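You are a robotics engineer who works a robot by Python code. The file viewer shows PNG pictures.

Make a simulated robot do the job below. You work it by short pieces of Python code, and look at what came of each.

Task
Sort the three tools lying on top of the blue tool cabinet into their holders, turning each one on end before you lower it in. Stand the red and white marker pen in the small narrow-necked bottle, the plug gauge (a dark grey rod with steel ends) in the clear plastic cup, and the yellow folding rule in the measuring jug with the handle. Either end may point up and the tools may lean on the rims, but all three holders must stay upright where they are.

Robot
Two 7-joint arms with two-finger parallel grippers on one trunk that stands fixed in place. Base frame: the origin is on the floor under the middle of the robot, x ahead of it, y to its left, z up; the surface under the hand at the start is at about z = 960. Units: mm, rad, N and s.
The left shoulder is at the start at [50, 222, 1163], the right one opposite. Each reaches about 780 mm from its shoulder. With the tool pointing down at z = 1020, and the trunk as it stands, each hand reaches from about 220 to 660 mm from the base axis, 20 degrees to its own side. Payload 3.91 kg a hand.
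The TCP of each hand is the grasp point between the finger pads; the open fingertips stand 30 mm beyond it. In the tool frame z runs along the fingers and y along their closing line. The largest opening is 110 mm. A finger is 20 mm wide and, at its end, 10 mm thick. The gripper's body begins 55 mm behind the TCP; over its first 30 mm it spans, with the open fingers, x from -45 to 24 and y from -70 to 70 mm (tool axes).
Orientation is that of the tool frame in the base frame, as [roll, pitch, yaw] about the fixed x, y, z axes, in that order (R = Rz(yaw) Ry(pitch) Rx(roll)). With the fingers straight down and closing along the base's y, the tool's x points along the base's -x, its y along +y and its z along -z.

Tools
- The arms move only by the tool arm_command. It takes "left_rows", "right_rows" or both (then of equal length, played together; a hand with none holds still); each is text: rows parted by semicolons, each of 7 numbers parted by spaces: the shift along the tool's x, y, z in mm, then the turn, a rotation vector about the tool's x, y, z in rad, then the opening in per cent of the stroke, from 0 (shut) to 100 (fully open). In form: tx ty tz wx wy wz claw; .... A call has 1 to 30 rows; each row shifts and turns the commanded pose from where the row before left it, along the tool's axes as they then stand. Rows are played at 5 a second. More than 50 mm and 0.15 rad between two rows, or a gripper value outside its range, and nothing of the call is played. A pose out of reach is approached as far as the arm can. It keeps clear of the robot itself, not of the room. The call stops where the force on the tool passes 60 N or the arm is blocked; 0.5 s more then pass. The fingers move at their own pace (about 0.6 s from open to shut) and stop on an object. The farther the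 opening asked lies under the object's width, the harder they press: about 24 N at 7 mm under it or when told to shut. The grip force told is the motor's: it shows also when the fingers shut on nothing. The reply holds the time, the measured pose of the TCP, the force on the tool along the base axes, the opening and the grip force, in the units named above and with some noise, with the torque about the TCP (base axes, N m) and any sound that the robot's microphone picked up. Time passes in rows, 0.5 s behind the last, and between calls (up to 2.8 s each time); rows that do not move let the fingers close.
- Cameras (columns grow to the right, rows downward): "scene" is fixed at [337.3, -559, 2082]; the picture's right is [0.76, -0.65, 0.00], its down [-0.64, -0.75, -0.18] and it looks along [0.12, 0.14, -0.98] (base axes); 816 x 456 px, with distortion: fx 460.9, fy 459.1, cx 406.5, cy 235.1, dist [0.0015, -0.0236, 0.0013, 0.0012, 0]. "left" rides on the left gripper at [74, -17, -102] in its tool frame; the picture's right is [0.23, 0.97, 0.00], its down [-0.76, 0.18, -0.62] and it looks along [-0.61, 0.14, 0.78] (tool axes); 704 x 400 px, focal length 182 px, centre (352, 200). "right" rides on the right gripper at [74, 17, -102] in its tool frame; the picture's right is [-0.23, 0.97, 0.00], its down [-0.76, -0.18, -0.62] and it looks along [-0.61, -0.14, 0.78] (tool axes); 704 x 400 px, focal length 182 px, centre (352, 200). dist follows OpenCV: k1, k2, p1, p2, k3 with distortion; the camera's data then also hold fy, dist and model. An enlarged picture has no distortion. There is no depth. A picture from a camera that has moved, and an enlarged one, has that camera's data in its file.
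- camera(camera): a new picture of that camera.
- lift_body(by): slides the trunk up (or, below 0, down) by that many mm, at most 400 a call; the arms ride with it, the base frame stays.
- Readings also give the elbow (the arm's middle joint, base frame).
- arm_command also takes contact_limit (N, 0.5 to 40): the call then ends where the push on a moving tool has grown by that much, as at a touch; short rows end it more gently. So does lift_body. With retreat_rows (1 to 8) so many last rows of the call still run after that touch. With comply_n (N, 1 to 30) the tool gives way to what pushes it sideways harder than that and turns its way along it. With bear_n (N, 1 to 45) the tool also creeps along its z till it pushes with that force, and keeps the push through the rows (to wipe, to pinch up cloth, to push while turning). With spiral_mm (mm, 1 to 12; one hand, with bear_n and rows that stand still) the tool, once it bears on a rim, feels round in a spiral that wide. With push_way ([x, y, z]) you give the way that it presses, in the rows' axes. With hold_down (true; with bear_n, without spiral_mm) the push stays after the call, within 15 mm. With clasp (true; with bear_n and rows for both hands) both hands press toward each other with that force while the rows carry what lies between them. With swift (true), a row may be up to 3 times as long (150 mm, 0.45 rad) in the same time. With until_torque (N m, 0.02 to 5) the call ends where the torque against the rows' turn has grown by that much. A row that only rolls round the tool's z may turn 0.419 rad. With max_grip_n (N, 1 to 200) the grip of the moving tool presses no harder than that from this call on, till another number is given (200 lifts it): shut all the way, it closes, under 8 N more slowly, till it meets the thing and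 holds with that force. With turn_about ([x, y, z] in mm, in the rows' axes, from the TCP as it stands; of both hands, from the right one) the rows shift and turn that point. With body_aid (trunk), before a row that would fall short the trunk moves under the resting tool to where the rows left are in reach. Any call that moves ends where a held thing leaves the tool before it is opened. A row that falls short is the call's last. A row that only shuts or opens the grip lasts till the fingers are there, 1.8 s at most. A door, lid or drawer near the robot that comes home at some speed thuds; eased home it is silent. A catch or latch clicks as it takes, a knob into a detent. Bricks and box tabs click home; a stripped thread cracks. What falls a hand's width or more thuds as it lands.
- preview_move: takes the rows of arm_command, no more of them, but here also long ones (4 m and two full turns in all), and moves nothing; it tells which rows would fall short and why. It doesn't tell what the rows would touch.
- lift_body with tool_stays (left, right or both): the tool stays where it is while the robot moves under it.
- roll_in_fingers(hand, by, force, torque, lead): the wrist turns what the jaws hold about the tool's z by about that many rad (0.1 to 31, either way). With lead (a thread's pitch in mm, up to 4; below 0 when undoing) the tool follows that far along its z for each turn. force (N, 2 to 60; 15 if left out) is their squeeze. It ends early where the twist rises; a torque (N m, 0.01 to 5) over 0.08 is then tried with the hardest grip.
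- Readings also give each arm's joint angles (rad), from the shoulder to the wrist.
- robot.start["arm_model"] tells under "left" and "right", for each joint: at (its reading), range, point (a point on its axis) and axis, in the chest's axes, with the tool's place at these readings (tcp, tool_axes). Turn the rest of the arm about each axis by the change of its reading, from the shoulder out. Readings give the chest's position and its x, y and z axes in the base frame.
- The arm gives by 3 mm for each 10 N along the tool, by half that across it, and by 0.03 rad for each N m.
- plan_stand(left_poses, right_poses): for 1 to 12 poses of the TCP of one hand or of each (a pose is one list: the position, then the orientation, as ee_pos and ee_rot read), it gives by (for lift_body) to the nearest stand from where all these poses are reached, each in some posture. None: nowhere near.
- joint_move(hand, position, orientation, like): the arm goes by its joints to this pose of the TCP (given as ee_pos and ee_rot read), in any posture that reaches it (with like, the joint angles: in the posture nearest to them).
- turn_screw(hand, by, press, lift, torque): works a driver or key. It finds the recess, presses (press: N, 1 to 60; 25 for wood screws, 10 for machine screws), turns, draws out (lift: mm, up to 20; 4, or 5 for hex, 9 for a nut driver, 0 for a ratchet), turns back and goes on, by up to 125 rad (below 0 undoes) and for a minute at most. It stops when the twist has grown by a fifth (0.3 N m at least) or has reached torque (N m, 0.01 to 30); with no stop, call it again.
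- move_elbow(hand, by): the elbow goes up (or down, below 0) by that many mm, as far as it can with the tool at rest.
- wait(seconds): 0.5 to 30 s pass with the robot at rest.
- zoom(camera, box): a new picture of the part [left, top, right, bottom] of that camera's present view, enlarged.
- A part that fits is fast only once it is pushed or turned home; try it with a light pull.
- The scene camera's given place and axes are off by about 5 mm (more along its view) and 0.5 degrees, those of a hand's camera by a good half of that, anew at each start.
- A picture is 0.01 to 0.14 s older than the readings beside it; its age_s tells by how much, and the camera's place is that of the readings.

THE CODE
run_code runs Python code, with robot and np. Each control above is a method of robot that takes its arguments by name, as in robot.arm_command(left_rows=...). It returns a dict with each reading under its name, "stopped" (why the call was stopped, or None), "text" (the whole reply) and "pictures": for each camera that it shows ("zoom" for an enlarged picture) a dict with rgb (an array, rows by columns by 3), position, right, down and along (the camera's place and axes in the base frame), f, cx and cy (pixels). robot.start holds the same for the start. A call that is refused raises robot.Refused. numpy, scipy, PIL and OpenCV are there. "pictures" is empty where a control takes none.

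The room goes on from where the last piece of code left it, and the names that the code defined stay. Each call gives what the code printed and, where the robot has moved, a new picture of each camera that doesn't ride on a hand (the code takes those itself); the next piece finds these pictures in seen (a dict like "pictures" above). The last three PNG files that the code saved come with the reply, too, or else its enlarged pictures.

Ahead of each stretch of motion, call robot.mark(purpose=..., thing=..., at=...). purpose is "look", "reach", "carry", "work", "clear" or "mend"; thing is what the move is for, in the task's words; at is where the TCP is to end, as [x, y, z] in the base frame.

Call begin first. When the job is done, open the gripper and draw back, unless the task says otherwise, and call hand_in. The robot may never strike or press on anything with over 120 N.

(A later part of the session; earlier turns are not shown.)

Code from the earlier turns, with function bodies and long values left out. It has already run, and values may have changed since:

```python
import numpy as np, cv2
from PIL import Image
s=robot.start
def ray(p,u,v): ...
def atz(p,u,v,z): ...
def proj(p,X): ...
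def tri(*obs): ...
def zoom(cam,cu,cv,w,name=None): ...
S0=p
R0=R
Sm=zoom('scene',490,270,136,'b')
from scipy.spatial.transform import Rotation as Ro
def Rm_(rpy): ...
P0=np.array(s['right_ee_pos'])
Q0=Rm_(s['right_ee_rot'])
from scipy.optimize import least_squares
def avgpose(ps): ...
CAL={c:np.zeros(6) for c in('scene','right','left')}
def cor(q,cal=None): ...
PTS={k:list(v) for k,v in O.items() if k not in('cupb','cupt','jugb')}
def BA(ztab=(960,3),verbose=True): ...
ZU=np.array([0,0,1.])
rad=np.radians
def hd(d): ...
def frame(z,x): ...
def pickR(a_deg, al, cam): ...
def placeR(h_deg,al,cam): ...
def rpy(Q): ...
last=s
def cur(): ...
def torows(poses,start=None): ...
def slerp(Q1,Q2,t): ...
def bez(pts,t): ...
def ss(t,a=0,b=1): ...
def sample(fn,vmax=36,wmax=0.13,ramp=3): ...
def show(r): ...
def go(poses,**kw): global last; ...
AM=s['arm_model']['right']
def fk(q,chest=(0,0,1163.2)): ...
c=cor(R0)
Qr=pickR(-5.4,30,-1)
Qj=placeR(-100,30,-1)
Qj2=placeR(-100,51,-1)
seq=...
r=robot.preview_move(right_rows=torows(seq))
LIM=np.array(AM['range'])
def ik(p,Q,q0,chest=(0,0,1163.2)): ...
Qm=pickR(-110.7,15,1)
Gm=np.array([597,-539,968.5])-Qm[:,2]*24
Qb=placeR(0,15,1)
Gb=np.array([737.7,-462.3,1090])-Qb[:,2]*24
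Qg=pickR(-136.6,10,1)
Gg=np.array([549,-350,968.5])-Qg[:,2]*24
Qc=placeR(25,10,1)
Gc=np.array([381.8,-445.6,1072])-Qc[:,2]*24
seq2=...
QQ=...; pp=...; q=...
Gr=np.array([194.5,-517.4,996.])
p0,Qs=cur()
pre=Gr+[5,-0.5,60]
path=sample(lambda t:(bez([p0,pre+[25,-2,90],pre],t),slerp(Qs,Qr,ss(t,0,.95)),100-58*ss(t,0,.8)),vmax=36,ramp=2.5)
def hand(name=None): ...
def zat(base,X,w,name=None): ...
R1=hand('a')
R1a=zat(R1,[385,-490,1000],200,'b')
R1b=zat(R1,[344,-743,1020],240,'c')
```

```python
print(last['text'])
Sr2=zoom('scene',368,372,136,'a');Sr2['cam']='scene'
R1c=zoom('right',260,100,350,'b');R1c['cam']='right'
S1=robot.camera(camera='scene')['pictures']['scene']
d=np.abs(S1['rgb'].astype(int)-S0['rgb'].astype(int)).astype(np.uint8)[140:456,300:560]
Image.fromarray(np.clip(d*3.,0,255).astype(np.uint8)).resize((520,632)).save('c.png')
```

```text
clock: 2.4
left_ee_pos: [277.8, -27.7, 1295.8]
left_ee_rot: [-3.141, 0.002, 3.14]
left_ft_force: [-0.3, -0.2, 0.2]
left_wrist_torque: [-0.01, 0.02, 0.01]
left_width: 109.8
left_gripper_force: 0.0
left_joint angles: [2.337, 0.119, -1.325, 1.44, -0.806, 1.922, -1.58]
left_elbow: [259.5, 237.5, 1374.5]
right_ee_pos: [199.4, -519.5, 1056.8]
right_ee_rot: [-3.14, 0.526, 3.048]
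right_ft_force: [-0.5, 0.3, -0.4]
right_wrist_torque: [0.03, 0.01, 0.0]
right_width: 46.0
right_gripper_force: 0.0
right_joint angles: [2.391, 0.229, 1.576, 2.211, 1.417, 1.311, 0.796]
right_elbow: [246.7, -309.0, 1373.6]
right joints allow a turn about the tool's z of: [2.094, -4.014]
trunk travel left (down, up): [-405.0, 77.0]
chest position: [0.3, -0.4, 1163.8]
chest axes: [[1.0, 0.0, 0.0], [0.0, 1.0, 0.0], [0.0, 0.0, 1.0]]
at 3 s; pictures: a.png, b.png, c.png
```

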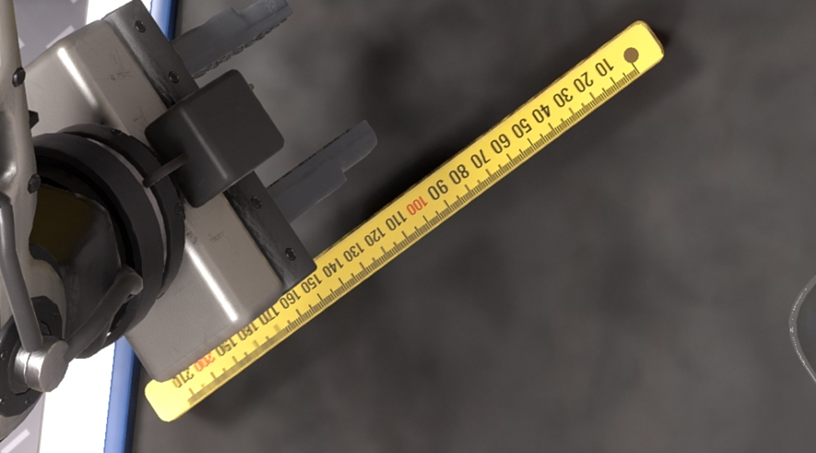

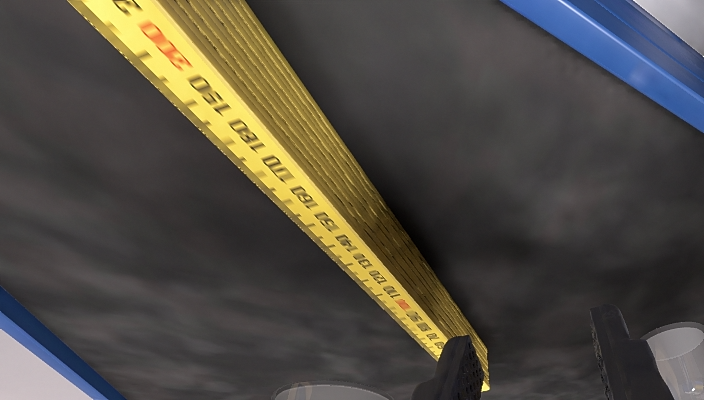

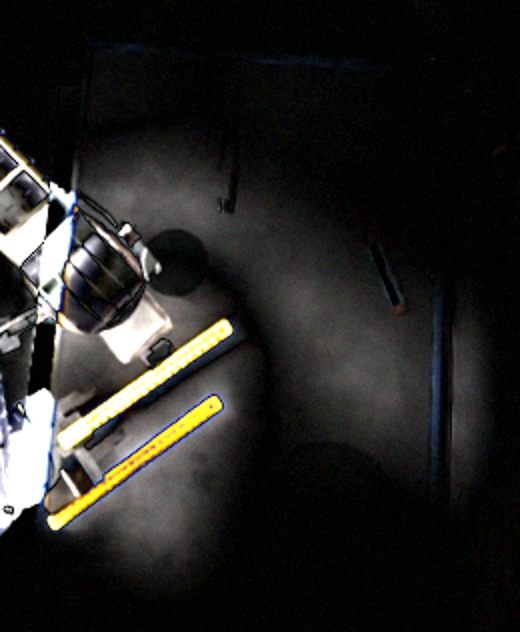

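```python
avgpose([R1,R1a,R1b,R1c])
PTS['n200']=[(Sr2,203,361),(R1c,165,45)];PTS['n100']=[(Sr2,417,205),(R1c,403,305)]
PTS['m_band'].append((R1a,257,268));PTS['m_tail'].append((R1a,149,279));PTS['m_cap'].append((R1a,315,264))
P,C,e=BA()
zt=(P['n200'][2]+P['n100'][2])/2
E=[atz(cor(Sr2),*uv,zt) for uv in[(641,19),(666,55),(142,388),(166,424)]];print(np.array(E))
far=(E[0]+E[1])/2;near=(E[2]+E[3])/2;print(near,far,np.linalg.norm(far-near),np.degrees(np.arctan2(*(far-near)[1::-1])))
for uv in[(68,0),(153,0),(330,266),(345,230)]:print(atz(cor(R1c),*uv,zt))
```

```text
rms 0.4878851716426603 max 1.915180830444458 34
{'scene': array([ 0.493, -2.221,  2.006,  0.009,  0.003,  0.006]), 'right': array([ 0.962,  0.033,  3.646, -0.003,  0.001,  0.001]), 'left': array([-0.608, -2.827, -7.083,  0.001,  0.001,  0.001])}
e [  0.485  -0.504  -0.339 959.289] [0.802 1.084 0.381 1.501]
g_long [ 557.659 -342.239  968.525] [1.524 1.31  1.638]
g_short [ 470.401 -424.623  968.737] [1.376 1.157 1.64 ]
m_cap [ 601.525 -528.799  968.   ] [1.5   1.332 1.588]
m_tail [ 553.225 -656.252  968.797] [1.491 1.437 1.506]
m_band [ 584.338 -574.458  968.088] [1.441 1.31  1.593]
rivet [ 374.961 -534.244  993.679] [1.534 1.189 3.888]
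n200 [ 113.075 -572.524  994.504] [1.656 1.521 2.359]
n100 [ 210.928 -581.405  994.175] [1.619 1.168 1.515]
cup [ 382.592 -445.112 1057.963   37.005  960.516   26.991] [1.178 0.932 1.775 0.312 1.908 0.337]
jug [ 344.968 -742.43  1105.255   59.628  962.317   49.756] [1.538 1.403 1.819 0.534 2.015 0.423]
bottle [ 738.628 -462.004 1073.454   20.943  962.38    30.988] [1.969 1.639 3.552 0.536 2.176 0.63 ]
[[ 321.314 -584.537  994.34 ]
 [ 319.81  -601.164  994.34 ]
 [  89.136 -565.266  994.34 ]
 [  87.923 -581.286  994.34 ]]
[  88.529 -573.276  994.34 ] [ 320.562 -592.851  994.34 ] 232.85651419836498 -4.822065383873539
[ 102.463 -581.498  994.34 ]
[ 107.644 -566.619  994.34 ]
[ 178.691 -591.405  994.34 ]
[ 167.167 -573.841  994.34 ]
at 3 s; pictures: none, as the robot has not moved
```

```python
Qr=pickR(-4.8,30,-1);Gr=np.array([129.4,-577.0,995.])
p0,Qs=cur()
path=sample(lambda t:(bez([p0,[135,-574,1056],Gr+[0,0,55],Gr],t),slerp(Qs,Qr,ss(t)),42),vmax=24,ramp=2.5)
pv=robot.preview_move(right_rows=torows(path))['text'];print(len(path),pv)
if pv.startswith('every'):
    robot.mark(purpose='reach',thing='yellow folding rule',at=Gr.tolist())
    go(path)
    R2=hand('a')
```

```text
8 every row is in reach
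stopped None | {'clock': 4.6, 'right_ee_pos': [129.5, -574.9, 993.8], 'right_ee_rot': [3.141, 0.527, 3.059], 'right_ft_force': [0.3, -0.1, 0.4], 'right_wrist_torque': [0.01, 0.04, 0.01], 'right_width': 46.0, 'right_gripper_force': 0.0, 'right_joint angles': [2.461, 0.621, 1.541, 2.021, 1.415, 1.258, 0.583], 'right_elbow': [194.3, -409.0, 1341.9], 'chest position': [0.0, -0.9, 1161.8]}
at 5 s; pictures: scene, a.png
```

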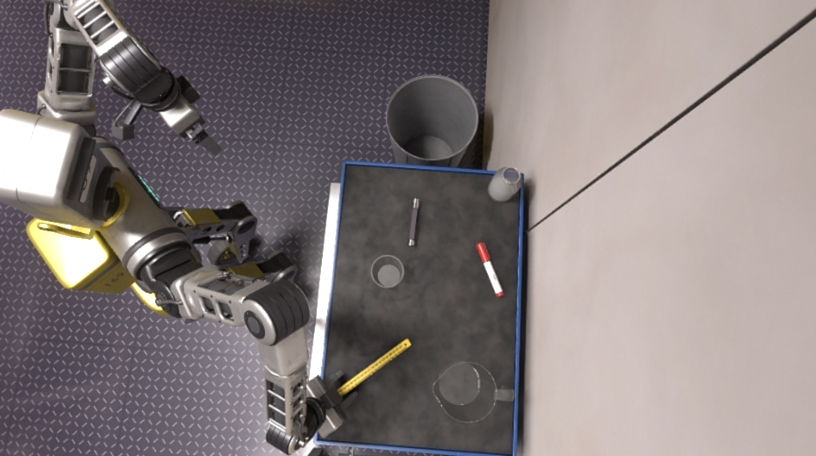

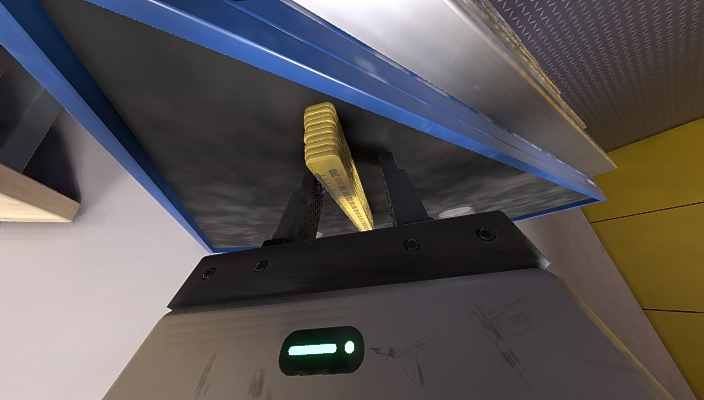

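```python
R2a=zoom('right',335,160,240,'a');R2a['cam']='right';avgpose([R2,R2a])
im=R2a['rgb'].copy()
for X in E:
    for zz in(zt,959.5):
        u,v=proj(cor(R2a),[X[0],X[1],zz]);cv2.circle(im,(int(round(u)),int(round(v))),2,(255,0,0),-1)
Image.fromarray(im).save('a.png')
```

```text
at 5 s; pictures: a.png
```

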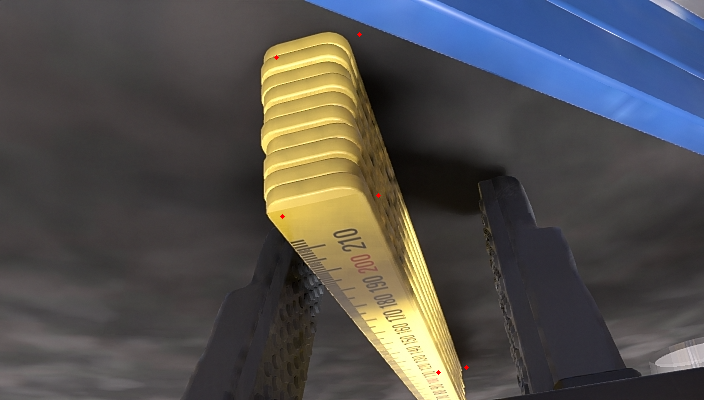

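```python
PTS['n200'].append((R2a,349,268));P,C,e=BA(verbose=False);print(CAL,e,P['n200'],C)
CMD=(np.array([129.5,-575.3,994.1]),pickR(-4.8,30.1,-1))
def go(poses,**kw):
    global last,CMD
    last=robot.arm_command(right_rows=torows(poses,CMD),**kw);show(last)
    CMD=cur() if last['stopped'] else (poses[-1][0],poses[-1][1])
    ex=[l for l in last['text'].split('\n') if not l.startswith(('left_','right_','clock','chest','trunk','right joints'))]
    if ex:print(ex)
    return last
def prev(poses):return robot.preview_move(right_rows=torows(poses,CMD))['text']
Gr=np.array([129.3,-578.3,994.1])
go([(Gr,Qr,25),(Gr,Qr,0)])
FT=Qr.T@(np.array([320.6,-592.9,977])-Gr);FT[1]=0;TT=Qr.T@(np.array([88.5,-573.3,977])-Gr);TT[1]=0;print(FT,TT)
hj=-105;Qj=placeR(hj,30,-1);J=np.r_[C['jug'][:2],0]
hov=J-12*hd(hj)+[0,0,1135]-Qj@FT
path=sample(lambda t:(bez([Gr,Gr+[0,0,170],hov+[-110,50,25],hov],t),slerp(Qr,Qj,ss(t,.03,.95)),0),vmax=34,wmax=.125,ramp=3)
for a,B,w in path:
    f=a+B@FT;print(a.round(),f.round(),'jug',round(np.linalg.norm(f[:2]-J[:2])),'cup',round(np.linalg.norm(f[:2]-C['cup'][:2])))
print(len(path),prev(path))
```

```text
{'scene': array([ 0.769, -2.289,  0.578,  0.009,  0.003,  0.004]), 'right': array([ 1.099,  0.058,  3.138, -0.004,  0.   , -0.   ]), 'left': array([-0.551, -2.917, -7.805,  0.001,  0.002,  0.   ])} [  0.636  -0.598  -0.309 959.527] [ 112.875 -574.21   993.664] {'cup': array([ 382.62 , -445.506, 1058.198,   37.045,  960.666,   27.007]), 'jug': array([ 345.39 , -743.327, 1105.54 ,   59.746,  962.533,   49.84 ]), 'bottle': array([ 739.   , -461.889, 1073.892,   20.964,  962.654,   31.007])}
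stopped None | {'clock': 5.3, 'right_ee_pos': [129.7, -578.6, 993.7], 'right_ee_rot': [3.14, 0.518, 3.056], 'right_ft_force': [-0.2, 0.1, 0.5], 'right_wrist_torque': [0.01, 0.1, 0.0], 'right_width': 16.5, 'right_gripper_force': 24.2, 'right_joint angles': [2.456, 0.628, 1.539, 2.004, 1.408, 1.26, 0.597], 'right_elbow': [196.0, -413.8, 1338.4], 'chest position': [0.0, -0.8, 1161.8]}
[-157.598    0.     110.734] [44.122  0.    -5.729]
[ 129. -578. 1002.] [ 321. -594.  985.] jug 151 cup 161
[ 130. -579. 1020.] [ 321. -595. 1003.] jug 151 cup 161
[ 133. -581. 1050.] [ 324. -593. 1027.] jug 151 cup 159
[ 139. -585. 1082.] [ 328. -590. 1049.] jug 154 cup 154
[ 146. -591. 1112.] [ 332. -586. 1063.] jug 158 cup 149
[ 154. -596. 1136.] [ 335. -582. 1072.] jug 161 cup 145
[ 161. -602. 1158.] [ 335. -581. 1078.] jug 163 cup 143
[ 169. -607. 1177.] [ 334. -580. 1081.] jug 163 cup 143
[ 177. -613. 1194.] [ 332. -581. 1084.] jug 162 cup 145
[ 186. -619. 1211.] [ 329. -584. 1086.] jug 160 cup 149
[ 195. -625. 1226.] [ 325. -589. 1088.] jug 155 cup 155
[ 204. -631. 1240.] [ 320. -596. 1090.] jug 150 cup 163
[ 214. -637. 1254.] [ 314. -604. 1093.] jug 142 cup 173
[ 225. -644. 1267.] [ 309. -615. 1097.] jug 133 cup 185
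[ 236. -651. 1280.] [ 304. -627. 1101.] jug 123 cup 198
[ 249. -659. 1292.] [ 301. -642. 1107.] jug 111 cup 213
[ 263. -668. 1303.] [ 298. -658. 1114.] jug 97 cup 229
[ 280. -678. 1314.] [ 299. -678. 1123.] jug 80 cup 247
[ 304. -691. 1325.] [ 307. -701. 1132.] jug 57 cup 266
[ 329. -704. 1329.] [ 325. -720. 1137.] jug 31 cup 281
[ 346. -712. 1328.] [ 342. -729. 1136.] jug 15 cup 286
[ 353. -715. 1327.] [ 348. -732. 1135.] jug 12 cup 288
22 every row is in reach
at 5 s; pictures: scene
```

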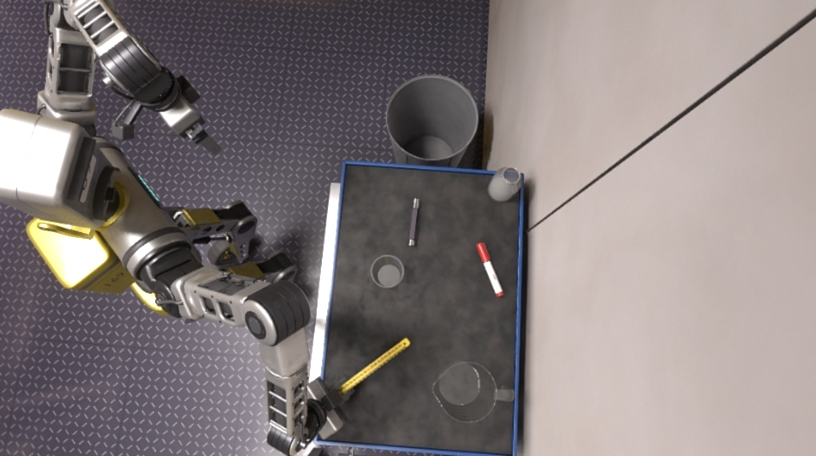

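```python
R3=hand();R3a=zoom('right',335,160,240);R3a['cam']='right'
path=sample(lambda t:(bez([Gr,Gr+[0,0,200],hov+[-100,50,42],hov],t),slerp(Qr,Qj,ss(t,.02,.95)),0),vmax=34,wmax=.125,ramp=3)
pv=prev(path);print(len(path),pv)
if pv.startswith('every'):
    robot.mark(purpose='carry',thing='yellow folding rule',at=[336,-778,1145])
    go(path)
    R4=hand('a');R4a=zoom('right',335,160,240);R4a['cam']='right'
    Image.fromarray(np.vstack([R3a['rgb'],R4a['rgb']])).save('b.png')
    S4=zoom('scene',470,392,200,'c');S4['cam']='scene'
```

```text
22 every row is in reach
stopped None | {'clock': 10.2, 'right_ee_pos': [356.0, -715.3, 1323.0], 'right_ee_rot': [3.137, -1.043, -1.833], 'right_ft_force': [0.3, 0.1, -1.0], 'right_wrist_torque': [0.0, -0.01, 0.0], 'right_width': 16.5, 'right_gripper_force': 23.7, 'right_joint angles': [1.995, 0.271, 1.166, 0.874, 0.876, 1.138, 0.557], 'right_elbow': [301.7, -321.1, 1284.2], 'chest position': [-0.5, 1.3, 1162.7]}
at 10 s; pictures: scene, a.png, b.png, c.png
```

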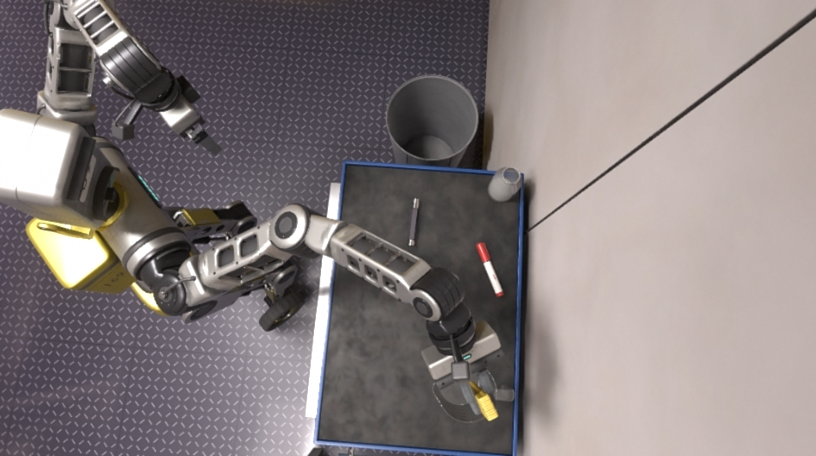

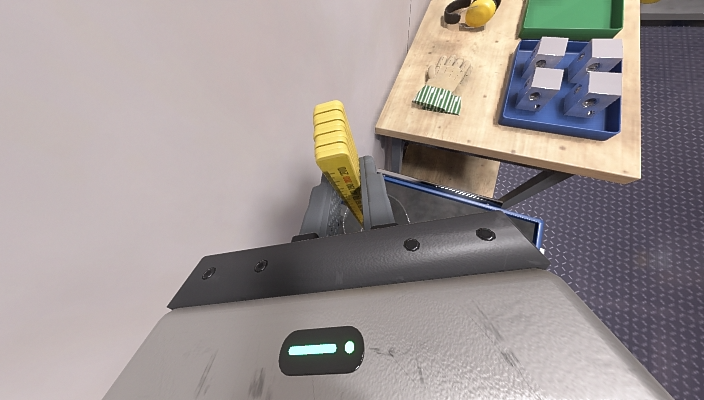

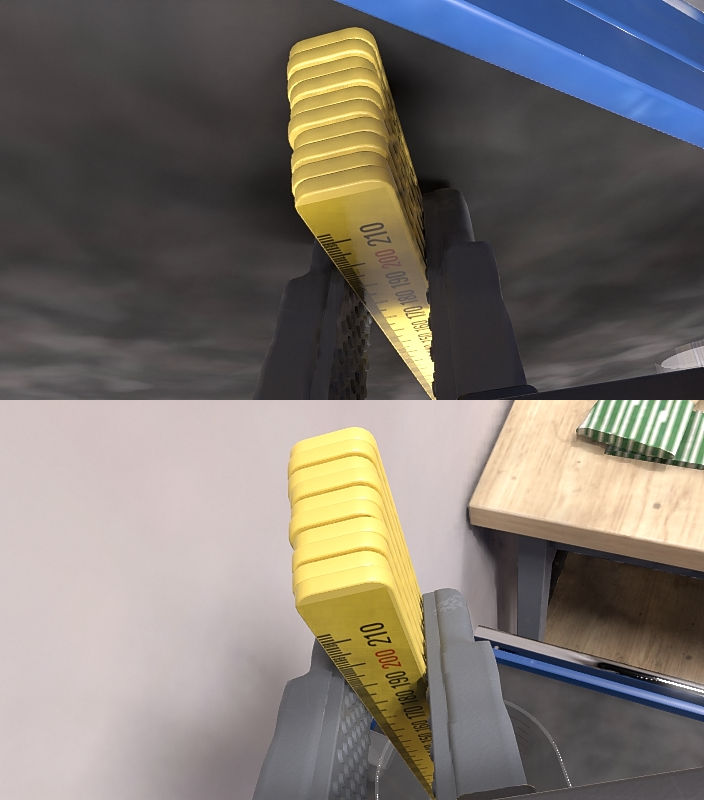

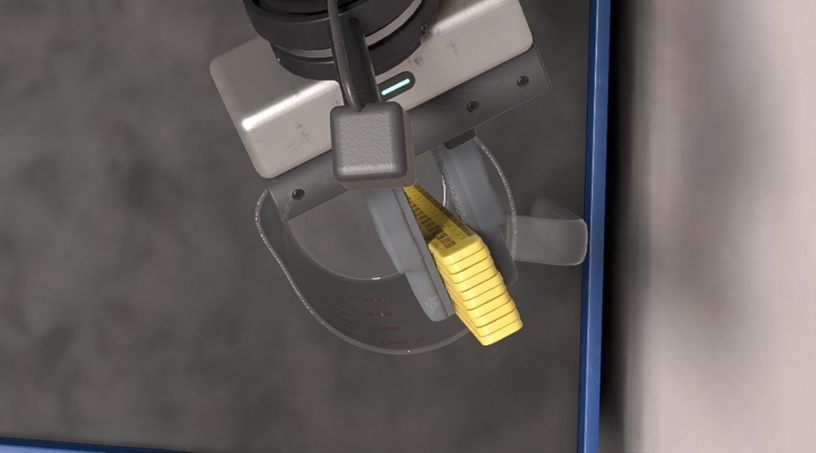

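```python
A0=np.array([R0['right'],R0['down'],R0['along']]).T
CT_R=Q0.T@A0;CT_p=Q0.T@(R0['position']-P0)
def tcp_now(n=6):
    ps=[robot.camera(camera='right')['pictures']['right'] for i in range(n)];avgpose(ps);q=ps[0]
    Q=Ro.from_matrix(np.array([q['right'],q['down'],q['along']]).T@CT_R.T).as_matrix();return q['position']-Q@CT_p,Q
a,B=tcp_now();print(CT_p,a,CMD[0],Ro.from_matrix(B@CMD[1].T).as_rotvec())
ED=Qr.T@(np.array([320.6,-592.9,959.7])-Gr);ED[1]=0   # lower far edge of the rule
e0=CMD[0]+CMD[1]@ED;e1=J+[-1.5,0,973]
def fn(t):
    Q=placeR(hj,30+20.3*ss(t,.3,1),-1);return e0+(e1-e0)*(1-(1-t)**1.6)-Q@ED,Q,0
path=sample(fn,vmax=26,wmax=.08,ramp=3)
pv=prev(path);print(len(path),pv,path[-1][0])
if pv.startswith('every'):
    go(path);a,B=cur();print('edge',a+B@ED)
    p1,Q1=CMD
    go([(p1-[0,0,2*i],Q1,0) for i in range(1,8)],contact_limit=2)
    a,B=cur();print('edge',a+B@ED)
    R5=hand('a');S5=zoom('scene',470,392,200,'c')
```

```text
[  73.089   17.283 -101.001] [ 356.122 -715.136 1324.45 ] [ 352.922 -715.219 1326.851] [ 0.005 -0.    -0.004]
11 every row is in reach [ 335.013 -776.455 1164.869]
stopped None | {'clock': 12.7, 'right_ee_pos': [335.7, -775.3, 1161.4], 'right_ee_rot': [3.135, -0.693, -1.827], 'right_ft_force': [-0.5, -0.5, -2.1], 'right_wrist_torque': [0.01, 0.01, 0.0], 'right_width': 16.5, 'right_gripper_force': 24.2, 'right_joint angles': [1.918, 0.522, 1.438, 0.771, 0.983, 1.145, 0.538], 'right_elbow': [282.5, -388.6, 1248.6], 'chest position': [-0.5, 1.3, 1162.8]}
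edge [ 343.585 -741.931  969.529]
stopped stopped in row 6 (right hand): the force on the tool changed by as much as was asked; the commanded pose now lies on the row's line, as far along as the tool got | {'clock': 14.4, 'right_ee_pos': [334.8, -776.1, 1153.8], 'right_ee_rot': [3.137, -0.697, -1.828], 'right_ft_force': [0.2, 0.1, -0.7], 'right_wrist_torque': [-0.04, 0.0, -0.01], 'right_width': 16.5, 'right_gripper_force': 24.2, 'right_joint angles': [1.902, 0.52, 1.447, 0.782, 0.99, 1.131, 0.539], 'right_elbow': [283.1, -387.9, 1246.2], 'chest position': [-0.5, 1.4, 1162.8]}
["stopped in row 6 (right hand): the force on the tool changed by as much as was asked; the commanded pose now lies on the row's line, as far along as the tool got"]
edge [ 342.766 -743.546  961.793]
at 14 s; pictures: scene, a.png, c.png
```

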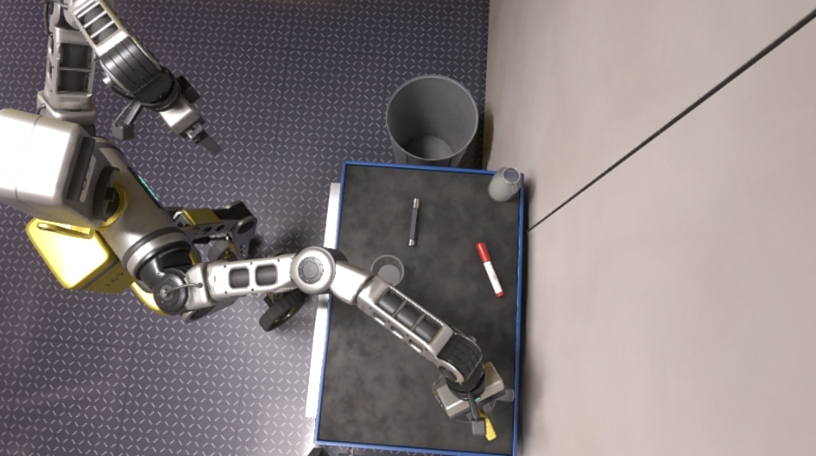

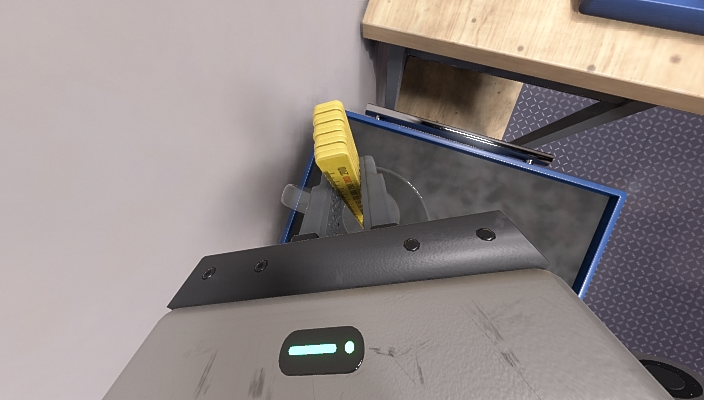

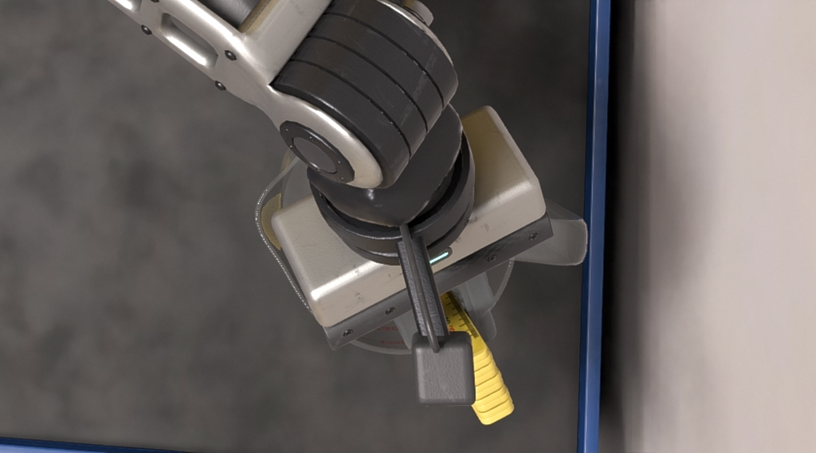

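```python
CMD=(np.array([335.0,-776.5,1156.]),Q1)
am=P['m_tail']-P['m_cap'];Lm=np.linalg.norm(am);adeg=np.degrees(np.arctan2(am[1],am[0]));print(P['m_cap'],P['m_tail'],Lm,adeg)
def mgrasp(g,al=4,depth=25.):
    Q=Ro.from_rotvec(hd(adeg)*rad(g)).as_matrix()@pickR(adeg,al,1)
    c=P['m_cap']+hd(adeg)*11;c[2]=969
    return c-Q[:,2]*depth,Q
p1,Q1=CMD
for g in(11,12,13,14,15,16):
    G,Q=mgrasp(g);wr=G-190*Q[:,2]
    print(g,G,np.linalg.norm(wr-[50,-222,1163]),prev([(p1-Q1[:,2]*70,Q1,40),((G-Q[:,2]*50+p1-Q1[:,2]*70)/2+[-10,10,20],slerp(Q1,Q,.5),40),(G-Q[:,2]*50,Q,40),(G,Q,40)]))
```

```text
[ 601.888 -529.004  968.25 ] [ 553.723 -656.727  969.083] 136.5045660685224 -110.66179731708183
11 [ 594.17  -535.986  993.481] 590.6984987286775 right hand would fall short: row 4 (row 4: the arm is stretched; short by 20.0 mm and 0.0 rad; no clear posture reaches the last pose from here; it does with the tool turned by [-0.087, -0.244, 0.017] rad about the base axes; with body_aid the robot looks for a place from which the rows are in reach)
12 [ 593.77  -535.836  993.394] 587.0529772221139 every row is in reach
13 [ 593.373 -535.686  993.3  ] 583.4204708021005 every row is in reach
14 [ 592.977 -535.536  993.198] 579.8023409594393 every row is in reach
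15 [ 592.583 -535.388  993.089] 576.199970988157 every row is in reach
16 [ 592.19  -535.24   992.973] 572.6147659690691 every row is in reach
at 14 s; pictures: scene
```

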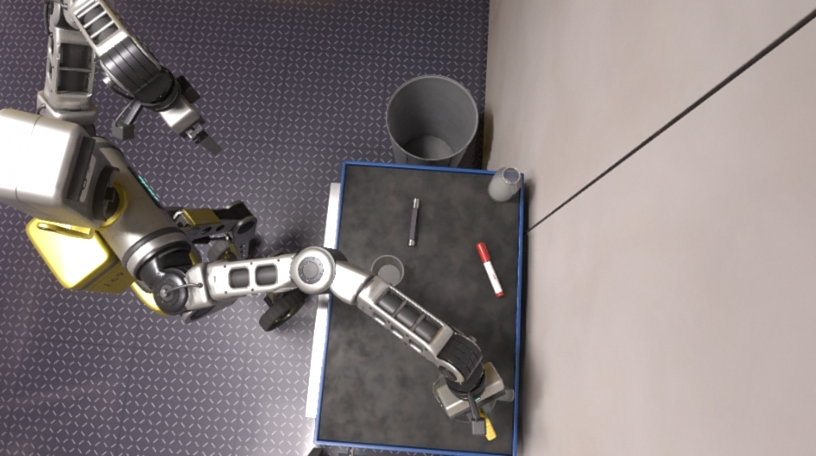

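```python
p1,Q1=CMD;b=p1-Q1[:,2]*50
robot.mark(purpose='clear',thing='yellow folding rule',at=b.tolist())
go([(p1,Q1,24),(p1-Q1[:,2]*4,Q1,33),(p1-Q1[:,2]*18,Q1,33),(p1-Q1[:,2]*38,Q1,33),(b,Q1,33)])
R6=hand('a')
Sm2=zoom('scene',490,270,136);Sm2['cam']='scene'
def redc(q):
    im=q['rgb'].astype(int);m=(im[...,0]>150)&(im[...,1]<100)&(im[...,2]<100);return np.argwhere(m).mean(0),m.sum()
print(redc(Sm),redc(Sm2))
Gm,Qm=mgrasp(15);pre=Gm-Qm[:,2]*42
path=sample(lambda t:(bez([b,b+[40,85,25],pre-Qm[:,2]*90+[-30,-20,0],pre],t),slerp(Q1,Qm,ss(t,.05,.95)),33),vmax=36,ramp=3)
pv=prev(path);print(len(path),pv)
for a,B,w in path:
    f=a+B[:,2]*30;print(f.round(),round(np.linalg.norm(f[:2]-J[:2])),round(np.linalg.norm(a-190*B[:,2]-[50,-222,1163])))
if pv.startswith('every') and np.linalg.norm(redc(Sm)[0]-redc(Sm2)[0])<8:
    robot.mark(purpose='reach',thing='red and white marker pen',at=Gm.tolist())
    go(path);R7=hand('b');R7a=zat(R7,(P['m_cap']+P['m_band'])/2,260,'c');avgpose([R7,R7a])
```

```text
stopped None | {'clock': 16.0, 'right_ee_pos': [345.1, -745.7, 1193.0], 'right_ee_rot': [3.137, -0.697, -1.828], 'right_ft_force': [0.4, 0.3, 0.0], 'right_wrist_torque': [0.0, 0.01, 0.0], 'right_width': 36.4, 'right_gripper_force': 0.1, 'right_joint angles': [1.96, 0.417, 1.398, 0.859, 0.967, 1.19, 0.517], 'right_elbow': [292.6, -362.6, 1267.0], 'chest position': [-0.5, 1.5, 1162.8]}
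(array([156.091, 379.193]), np.int64(4540)) (array([156.306, 379.163]), np.int64(4511))
14 every row is in reach
[ 342. -757. 1173.] 14 547
[ 351. -741. 1175.] 6 542
[ 369. -716. 1173.] 37 538
[ 391. -689. 1166.] 71 536
[ 414. -664. 1155.] 105 536
[ 438. -640. 1142.] 139 537
[ 462. -618. 1127.] 171 538
[ 486. -597. 1110.] 203 541
[ 510. -578. 1092.] 233 543
[ 534. -561. 1072.] 262 547
[ 556. -547. 1049.] 288 553
[ 575. -538. 1027.] 309 559
[ 586. -534. 1011.] 319 565
[ 590. -534. 1005.] 322 567
stopped None | {'clock': 19.3, 'right_ee_pos': [585.0, -528.3, 1032.3], 'right_ee_rot': [-2.883, -0.071, -1.948], 'right_ft_force': [0.1, 0.7, -0.6], 'right_wrist_torque': [-0.02, 0.0, -0.01], 'right_width': 36.4, 'right_gripper_force': 0.2, 'right_joint angles': [1.744, 0.201, 1.763, 0.641, 1.34, 1.312, 1.108], 'right_elbow': [332.5, -300.2, 1209.5], 'chest position': [-0.5, 1.5, 1162.8]}
at 19 s; pictures: scene, a.png, b.png, c.png
```

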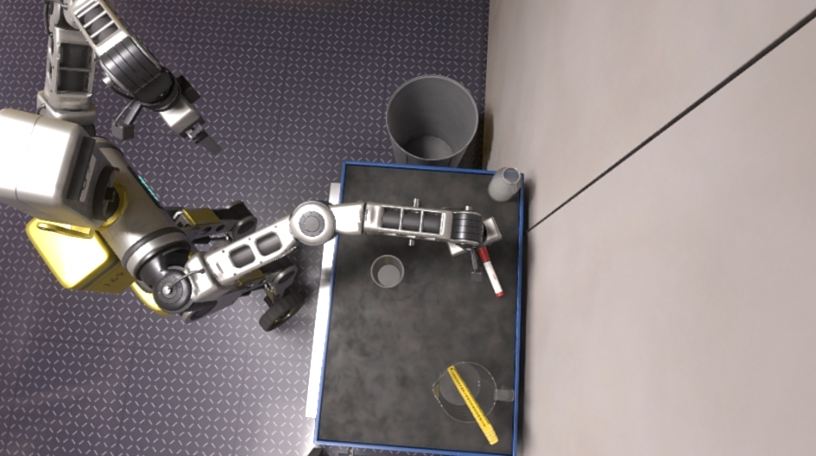

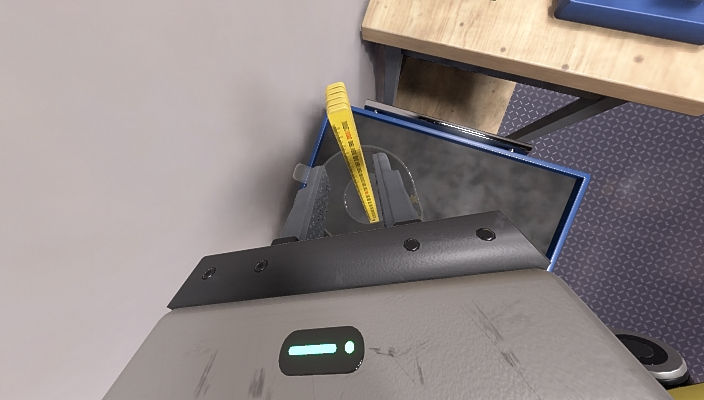

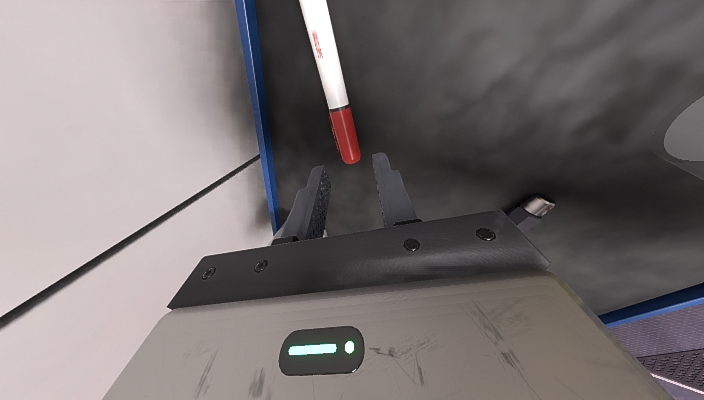

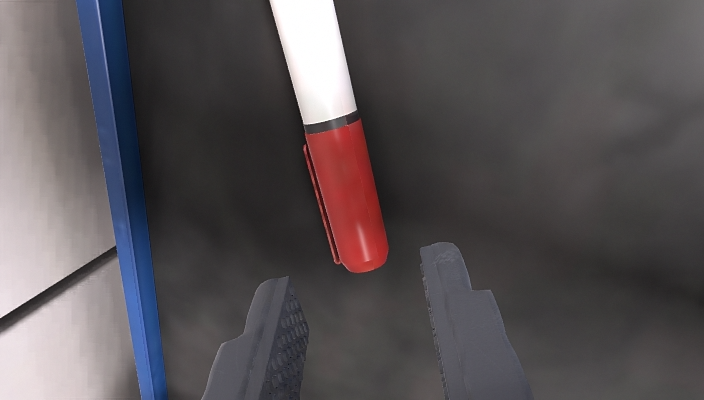

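```python
a,B=tcp_now();print(a,CMD[0],Ro.from_matrix(B@CMD[1].T).as_rotvec())
def setpose(qs,a,B):
    for q in qs:
        q['position']=a+B@CT_p;q['right'],q['down'],q['along']=(B@CT_R).T;q['cam']='right'
R7b=zoom('right',350,145,150);R7g=zoom('right',535,210,120,'b');setpose([R7,R7a,R7b,R7g],a,B)
for uv in[(303,129),(360,115),(331.5,122),(302.5,0),(339,258),(388,245)]:
    X=atz(cor(R7a),*uv,968.8);print(uv,X,B.T@(X-a))
print(P['m_band'],tri((cor(R7a),331.5,122),(cor(R1a),257,268)))
def ring(im,q,c,ax,r,col=(0,255,0)):
    ax=ax/np.linalg.norm(ax);u=np.cross(ax,[.3,.5,.8]);u/=np.linalg.norm(u);v=np.cross(ax,u);t=np.linspace(0,2*np.pi,37)[:,None]
    for x,y in proj(cor(q),c+r*(np.cos(t)*u+np.sin(t)*v)):
        if abs(x)<3000 and abs(y)<3000:cv2.circle(im,(int(round(x)),int(round(y))),1,col,-1)
im=R7b['rgb'].copy();ring(im,R7b,P['m_cap'],hd(adeg),7.5);ring(im,R7b,P['m_band'],hd(adeg),8.7);Image.fromarray(im).resize((1408,800)).save('a.png')
```

```text
[ 582.907 -528.868 1034.1  ] [ 583.47  -528.82  1033.559] [-0.     0.003  0.001]
(303, 129) [ 594.27  -578.865  968.8  ] [ 37.702 -10.55   73.214]
(360, 115) [ 575.675 -572.364  968.8  ] [38.503  8.488 68.218]
(331.5, 122) [ 584.759 -575.54   968.8  ] [38.112 -0.812 70.659]
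(302.5, 0) [ 573.55  -604.826  968.8  ] [69.394 -0.61  72.839]
(339, 258) [ 609.75 -537.04  968.8 ] [ -6.778 -10.361  69.987]
(388, 245) [ 590.393 -532.748  968.8  ] [-3.648  8.618 65.174]
[ 584.718 -574.731  968.406] (array([ 585.351, -574.99 ,  967.631]), [0.6, 0.6])
at 19 s; pictures: b.png, a.png
```

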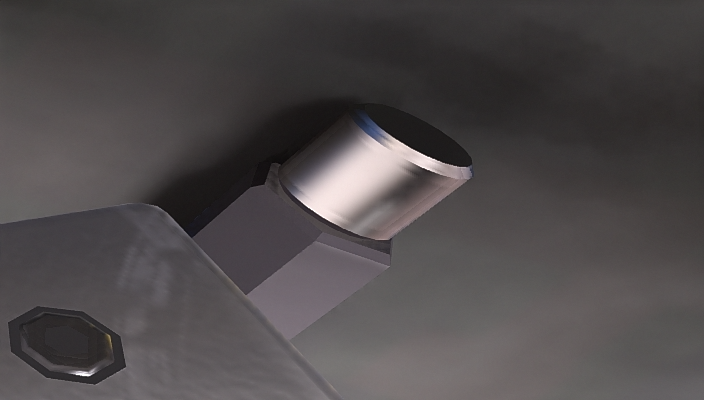

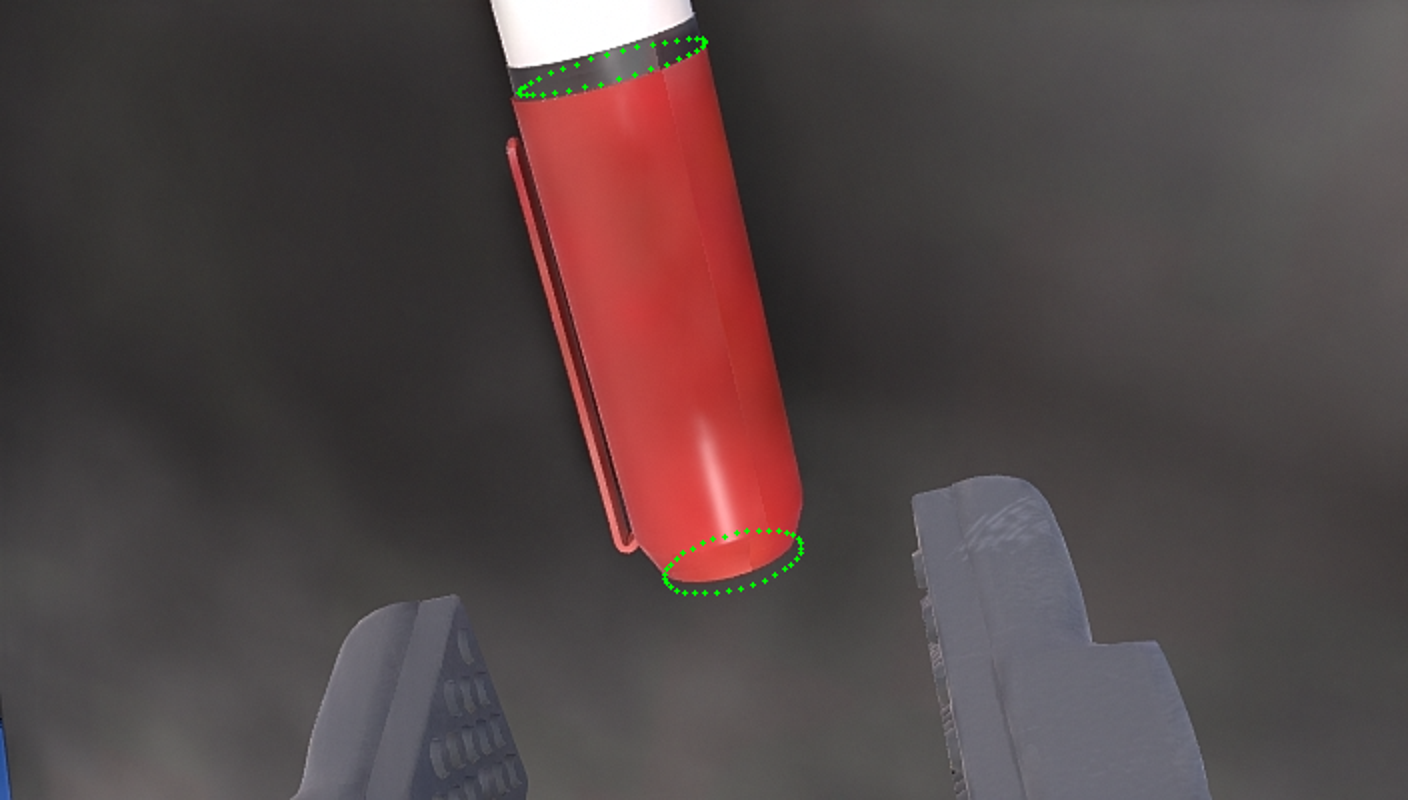

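```python
PTS['m_band'].append((R7b,302,28));PTS['m_cap'].append((R7b,364,276));PTS['g_short'].append((R7g,415,138))
P,C,e=BA()
adeg=np.degrees(np.arctan2(*(P['m_tail']-P['m_cap'])[1::-1]))
capend=atz(cor(R7b),364,276,969.0)
_,Qm2=mgrasp(15,2)
Gm=capend+hd(adeg)*11.5-Qm2[:,2]*25.6-Qm2[:,1]*1.1;print(capend,Gm)
p1,Q1=CMD;m=Gm-Qm2[:,2]*5
path=[(p1+(m-p1)*t,slerp(Q1,Qm2,t),26) for t in(.2,.58,.88,1)]
print(prev(path+[(Gm+Qm2[:,2]*3,Qm2,26)]))
go(path)
go([(m+Qm2[:,2]*1.5*i,Qm2,26) for i in range(1,7)],contact_limit=2.5)
a,B=tcp_now();print(a,B.T@(a-Gm))
R8=zoom('right',350,165,150,'a');setpose([R8],a,B)
```

```text
rms 0.6711337192252708 max 5.304358329697702 68
{'scene': array([ 0.807, -2.177,  2.389,  0.009,  0.004,  0.004]), 'right': array([ 1.281, -0.135,  4.215, -0.004, -0.001, -0.   ]), 'left': array([-1.572, -2.918, -7.125,  0.001,  0.001,  0.   ])}
e [  0.241  -0.654  -0.381 959.593] [0.678 1.09  0.373 1.353]
g_long [ 557.747 -343.235  968.776] [1.124 0.913 1.513]
g_short [ 470.203 -425.517  969.185] [0.934 0.809 1.435]
m_cap [ 601.845 -529.727  968.197] [0.936 0.779 1.41 ]
m_tail [ 553.589 -657.125  969.123] [1.145 1.08  1.366]
m_band [ 584.752 -575.354  968.364] [0.951 0.785 1.488]
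rivet [ 375.444 -535.159  993.442] [1.307 0.99  3.834]
n200 [ 113.595 -574.354  993.305] [1.571 1.441 1.583]
n100 [ 211.609 -582.252  993.772] [1.502 1.135 1.504]
cup [ 382.885 -446.044 1058.167   36.97   960.855   26.957] [0.927 0.683 1.696 0.304 1.828 0.333]
jug [ 345.535 -743.346 1105.292   59.668  962.623   49.763] [1.327 1.181 1.769 0.522 1.993 0.413]
bottle [ 738.674 -462.689 1073.8     20.929  962.685   30.944] [1.512 1.142 3.455 0.531 2.004 0.623]
[ 601.464 -530.125  969.   ] [ 592.508 -538.075  993.997]
every row is in reach
stopped None | {'clock': 20.5, 'right_ee_pos': [590.8, -538.4, 997.4], 'right_ee_rot': [-2.885, -0.038, -1.939], 'right_ft_force': [0.9, -0.2, 0.4], 'right_wrist_torque': [-0.06, -0.01, -0.02], 'right_width': 28.3, 'right_gripper_force': 0.0, 'right_joint angles': [1.669, 0.293, 1.798, 0.49, 1.372, 1.283, 1.155], 'right_elbow': [325.8, -329.7, 1186.7], 'chest position': [-0.5, 1.3, 1162.8]}
stopped stopped in row 4 (right hand): the force on the tool changed by as much as was asked; the commanded pose now lies on the row's line, as far along as the tool got | {'clock': 21.7, 'right_ee_pos': [592.7, -537.7, 995.9], 'right_ee_rot': [-2.885, -0.038, -1.939], 'right_ft_force': [0.4, 0.6, -0.4], 'right_wrist_torque': [-0.01, -0.02, -0.01], 'right_width': 28.3, 'right_gripper_force': 0.0, 'right_joint angles': [1.665, 0.293, 1.799, 0.49, 1.372, 1.281, 1.157], 'right_elbow': [330.3, -325.8, 1186.8], 'chest position': [-0.5, 1.4, 1162.8]}
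["stopped in row 4 (right hand): the force on the tool changed by as much as was asked; the commanded pose now lies on the row's line, as far along as the tool got"]
[ 591.158 -535.308  996.858] [-1.986  1.448 -3.409]
at 22 s; pictures: scene, a.png
```

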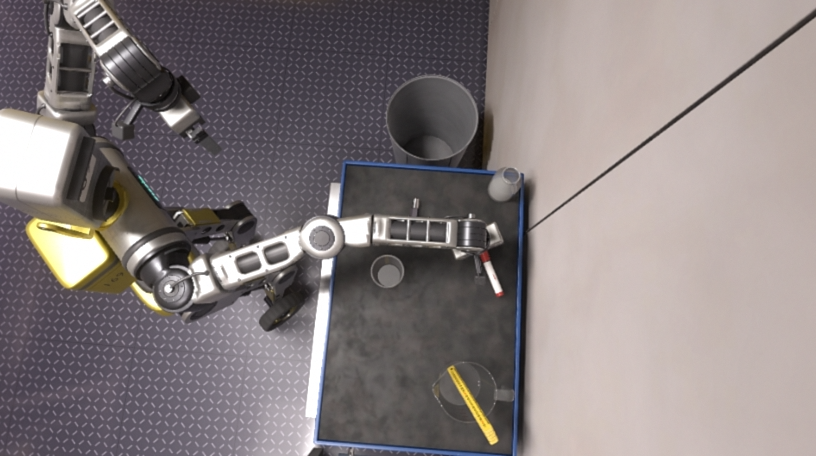

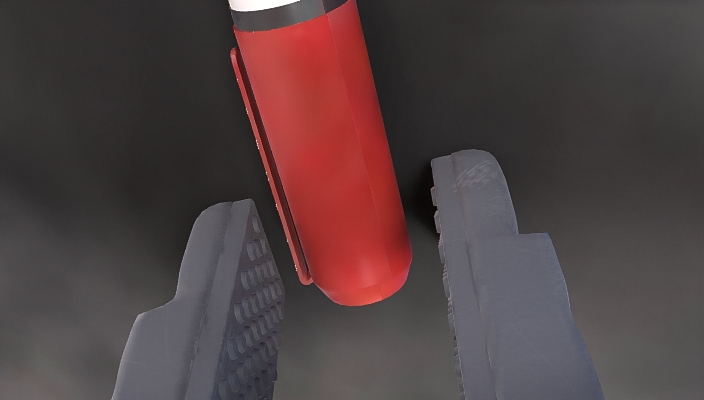

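```python
for i in range(5):
    r=robot.camera(camera='right');print(r['pictures']['right']['position'],r['pictures']['right']['along'],r['text'][:80])
def toolcam(q):
    r=dict(q);r['position']=np.array([74,17,-102.]);r['right'],r['down'],r['along']=CT_R.T;r['cam']='right';return cor(r)
tc=toolcam(R8)
def cylaxis(tc,l1,l2,r1,r2,R):
    o,a1=ray(tc,*l1);_,a2=ray(tc,*l2);_,b1=ray(tc,*r1);_,b2=ray(tc,*r2)
    n1=np.cross(a1,a2);n1/=np.linalg.norm(n1);n2=np.cross(b1,b2);n2/=np.linalg.norm(n2)
    n1*=np.sign(n1@b1);n2*=np.sign(n2@a1)
    return [np.linalg.solve(np.array([n1,n2,[1,0,0]]),[n1@o+R,n2@o+R,x]) for x in(0,30)]
print(cylaxis(tc,(233,30),(312,272),(356,0),(412,250),9.5))
for uv,y in(((251,198),-15.2),((284,290),-15.2),((430,160),15.2)):
    o,d=ray(tc,*uv);print(o+d*(30-o[2])/d[2])
o,d=ray(tc,369,287);print(o+d*(27-o[2])/d[2])
for uv in[(327,82),(369,66),(366,182),(407,165),(372,192),(410,177)]:print(atz(cor(Sm),*uv,969)@hd(adeg+90))
```

```text
[ 526.6 -585.  1092.8] [ 0.522  0.42  -0.742] taken
[ 526.6 -585.  1092.8] [ 0.522  0.42  -0.742] taken
[ 526.6 -585.  1092.8] [ 0.522  0.42  -0.742] taken
[ 526.6 -585.  1092.8] [ 0.522  0.42  -0.742] taken
[ 526.6 -585.  1092.8] [ 0.522  0.42  -0.742] taken
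[array([ 0.   , -1.619, 37.406]), array([30.   , -1.414, 35.421])]
[  9.783 -15.768  30.   ]
[ -9.069 -15.587  30.   ]
[ 9.747 14.449 30.   ]
[-9.95  -0.132 27.   ]
741.1582739714305
759.915309481613
741.053209290568
759.4482656586775
741.8514970448329
758.7728931356312
at 22 s; pictures: none, as the robot has not moved
```

```python
CT_p=np.array([74,17,-102.])
setpose([R7b],pre,Qm);a8=Gm-Qm2[:,2]*1.8+np.array([-.3,1,0]);setpose([R8],a8,Qm2)
for o7,o8 in(((256.5,50),(233,30)),((255.5,34),(230,10)),((256,69),(233,47)),((313,276),(305,285)),((330,35),(324,13))):
    X,er=tri((cor(R7b),*o7),(cor(R8),*o8));print(X,er,Qm2.T@(X-a8))
im=np.clip(255*(R8['rgb']/255.)**0.5,0,255).astype(np.uint8);Image.fromarray(im).resize((1408,800),Image.LANCZOS).save('a.png')
```

```text
[ 595.26  -577.8    969.185] [0.1, 0.1] [ 35.989 -10.27   31.513]
[ 594.241 -580.143  968.224] [0.2, 0.2] [38.508 -9.902 32.498]
[ 600.437 -575.367  963.062] [0.1, 0.1] [ 31.639 -12.528  38.31 ]
[ 612.905 -535.831  968.562] [0.2, 0.2] [ -9.518 -11.687  30.949]
[ 582.625 -572.523  966.536] [0.1, 0.1] [35.564  3.635 30.515]
at 22 s; pictures: a.png
```

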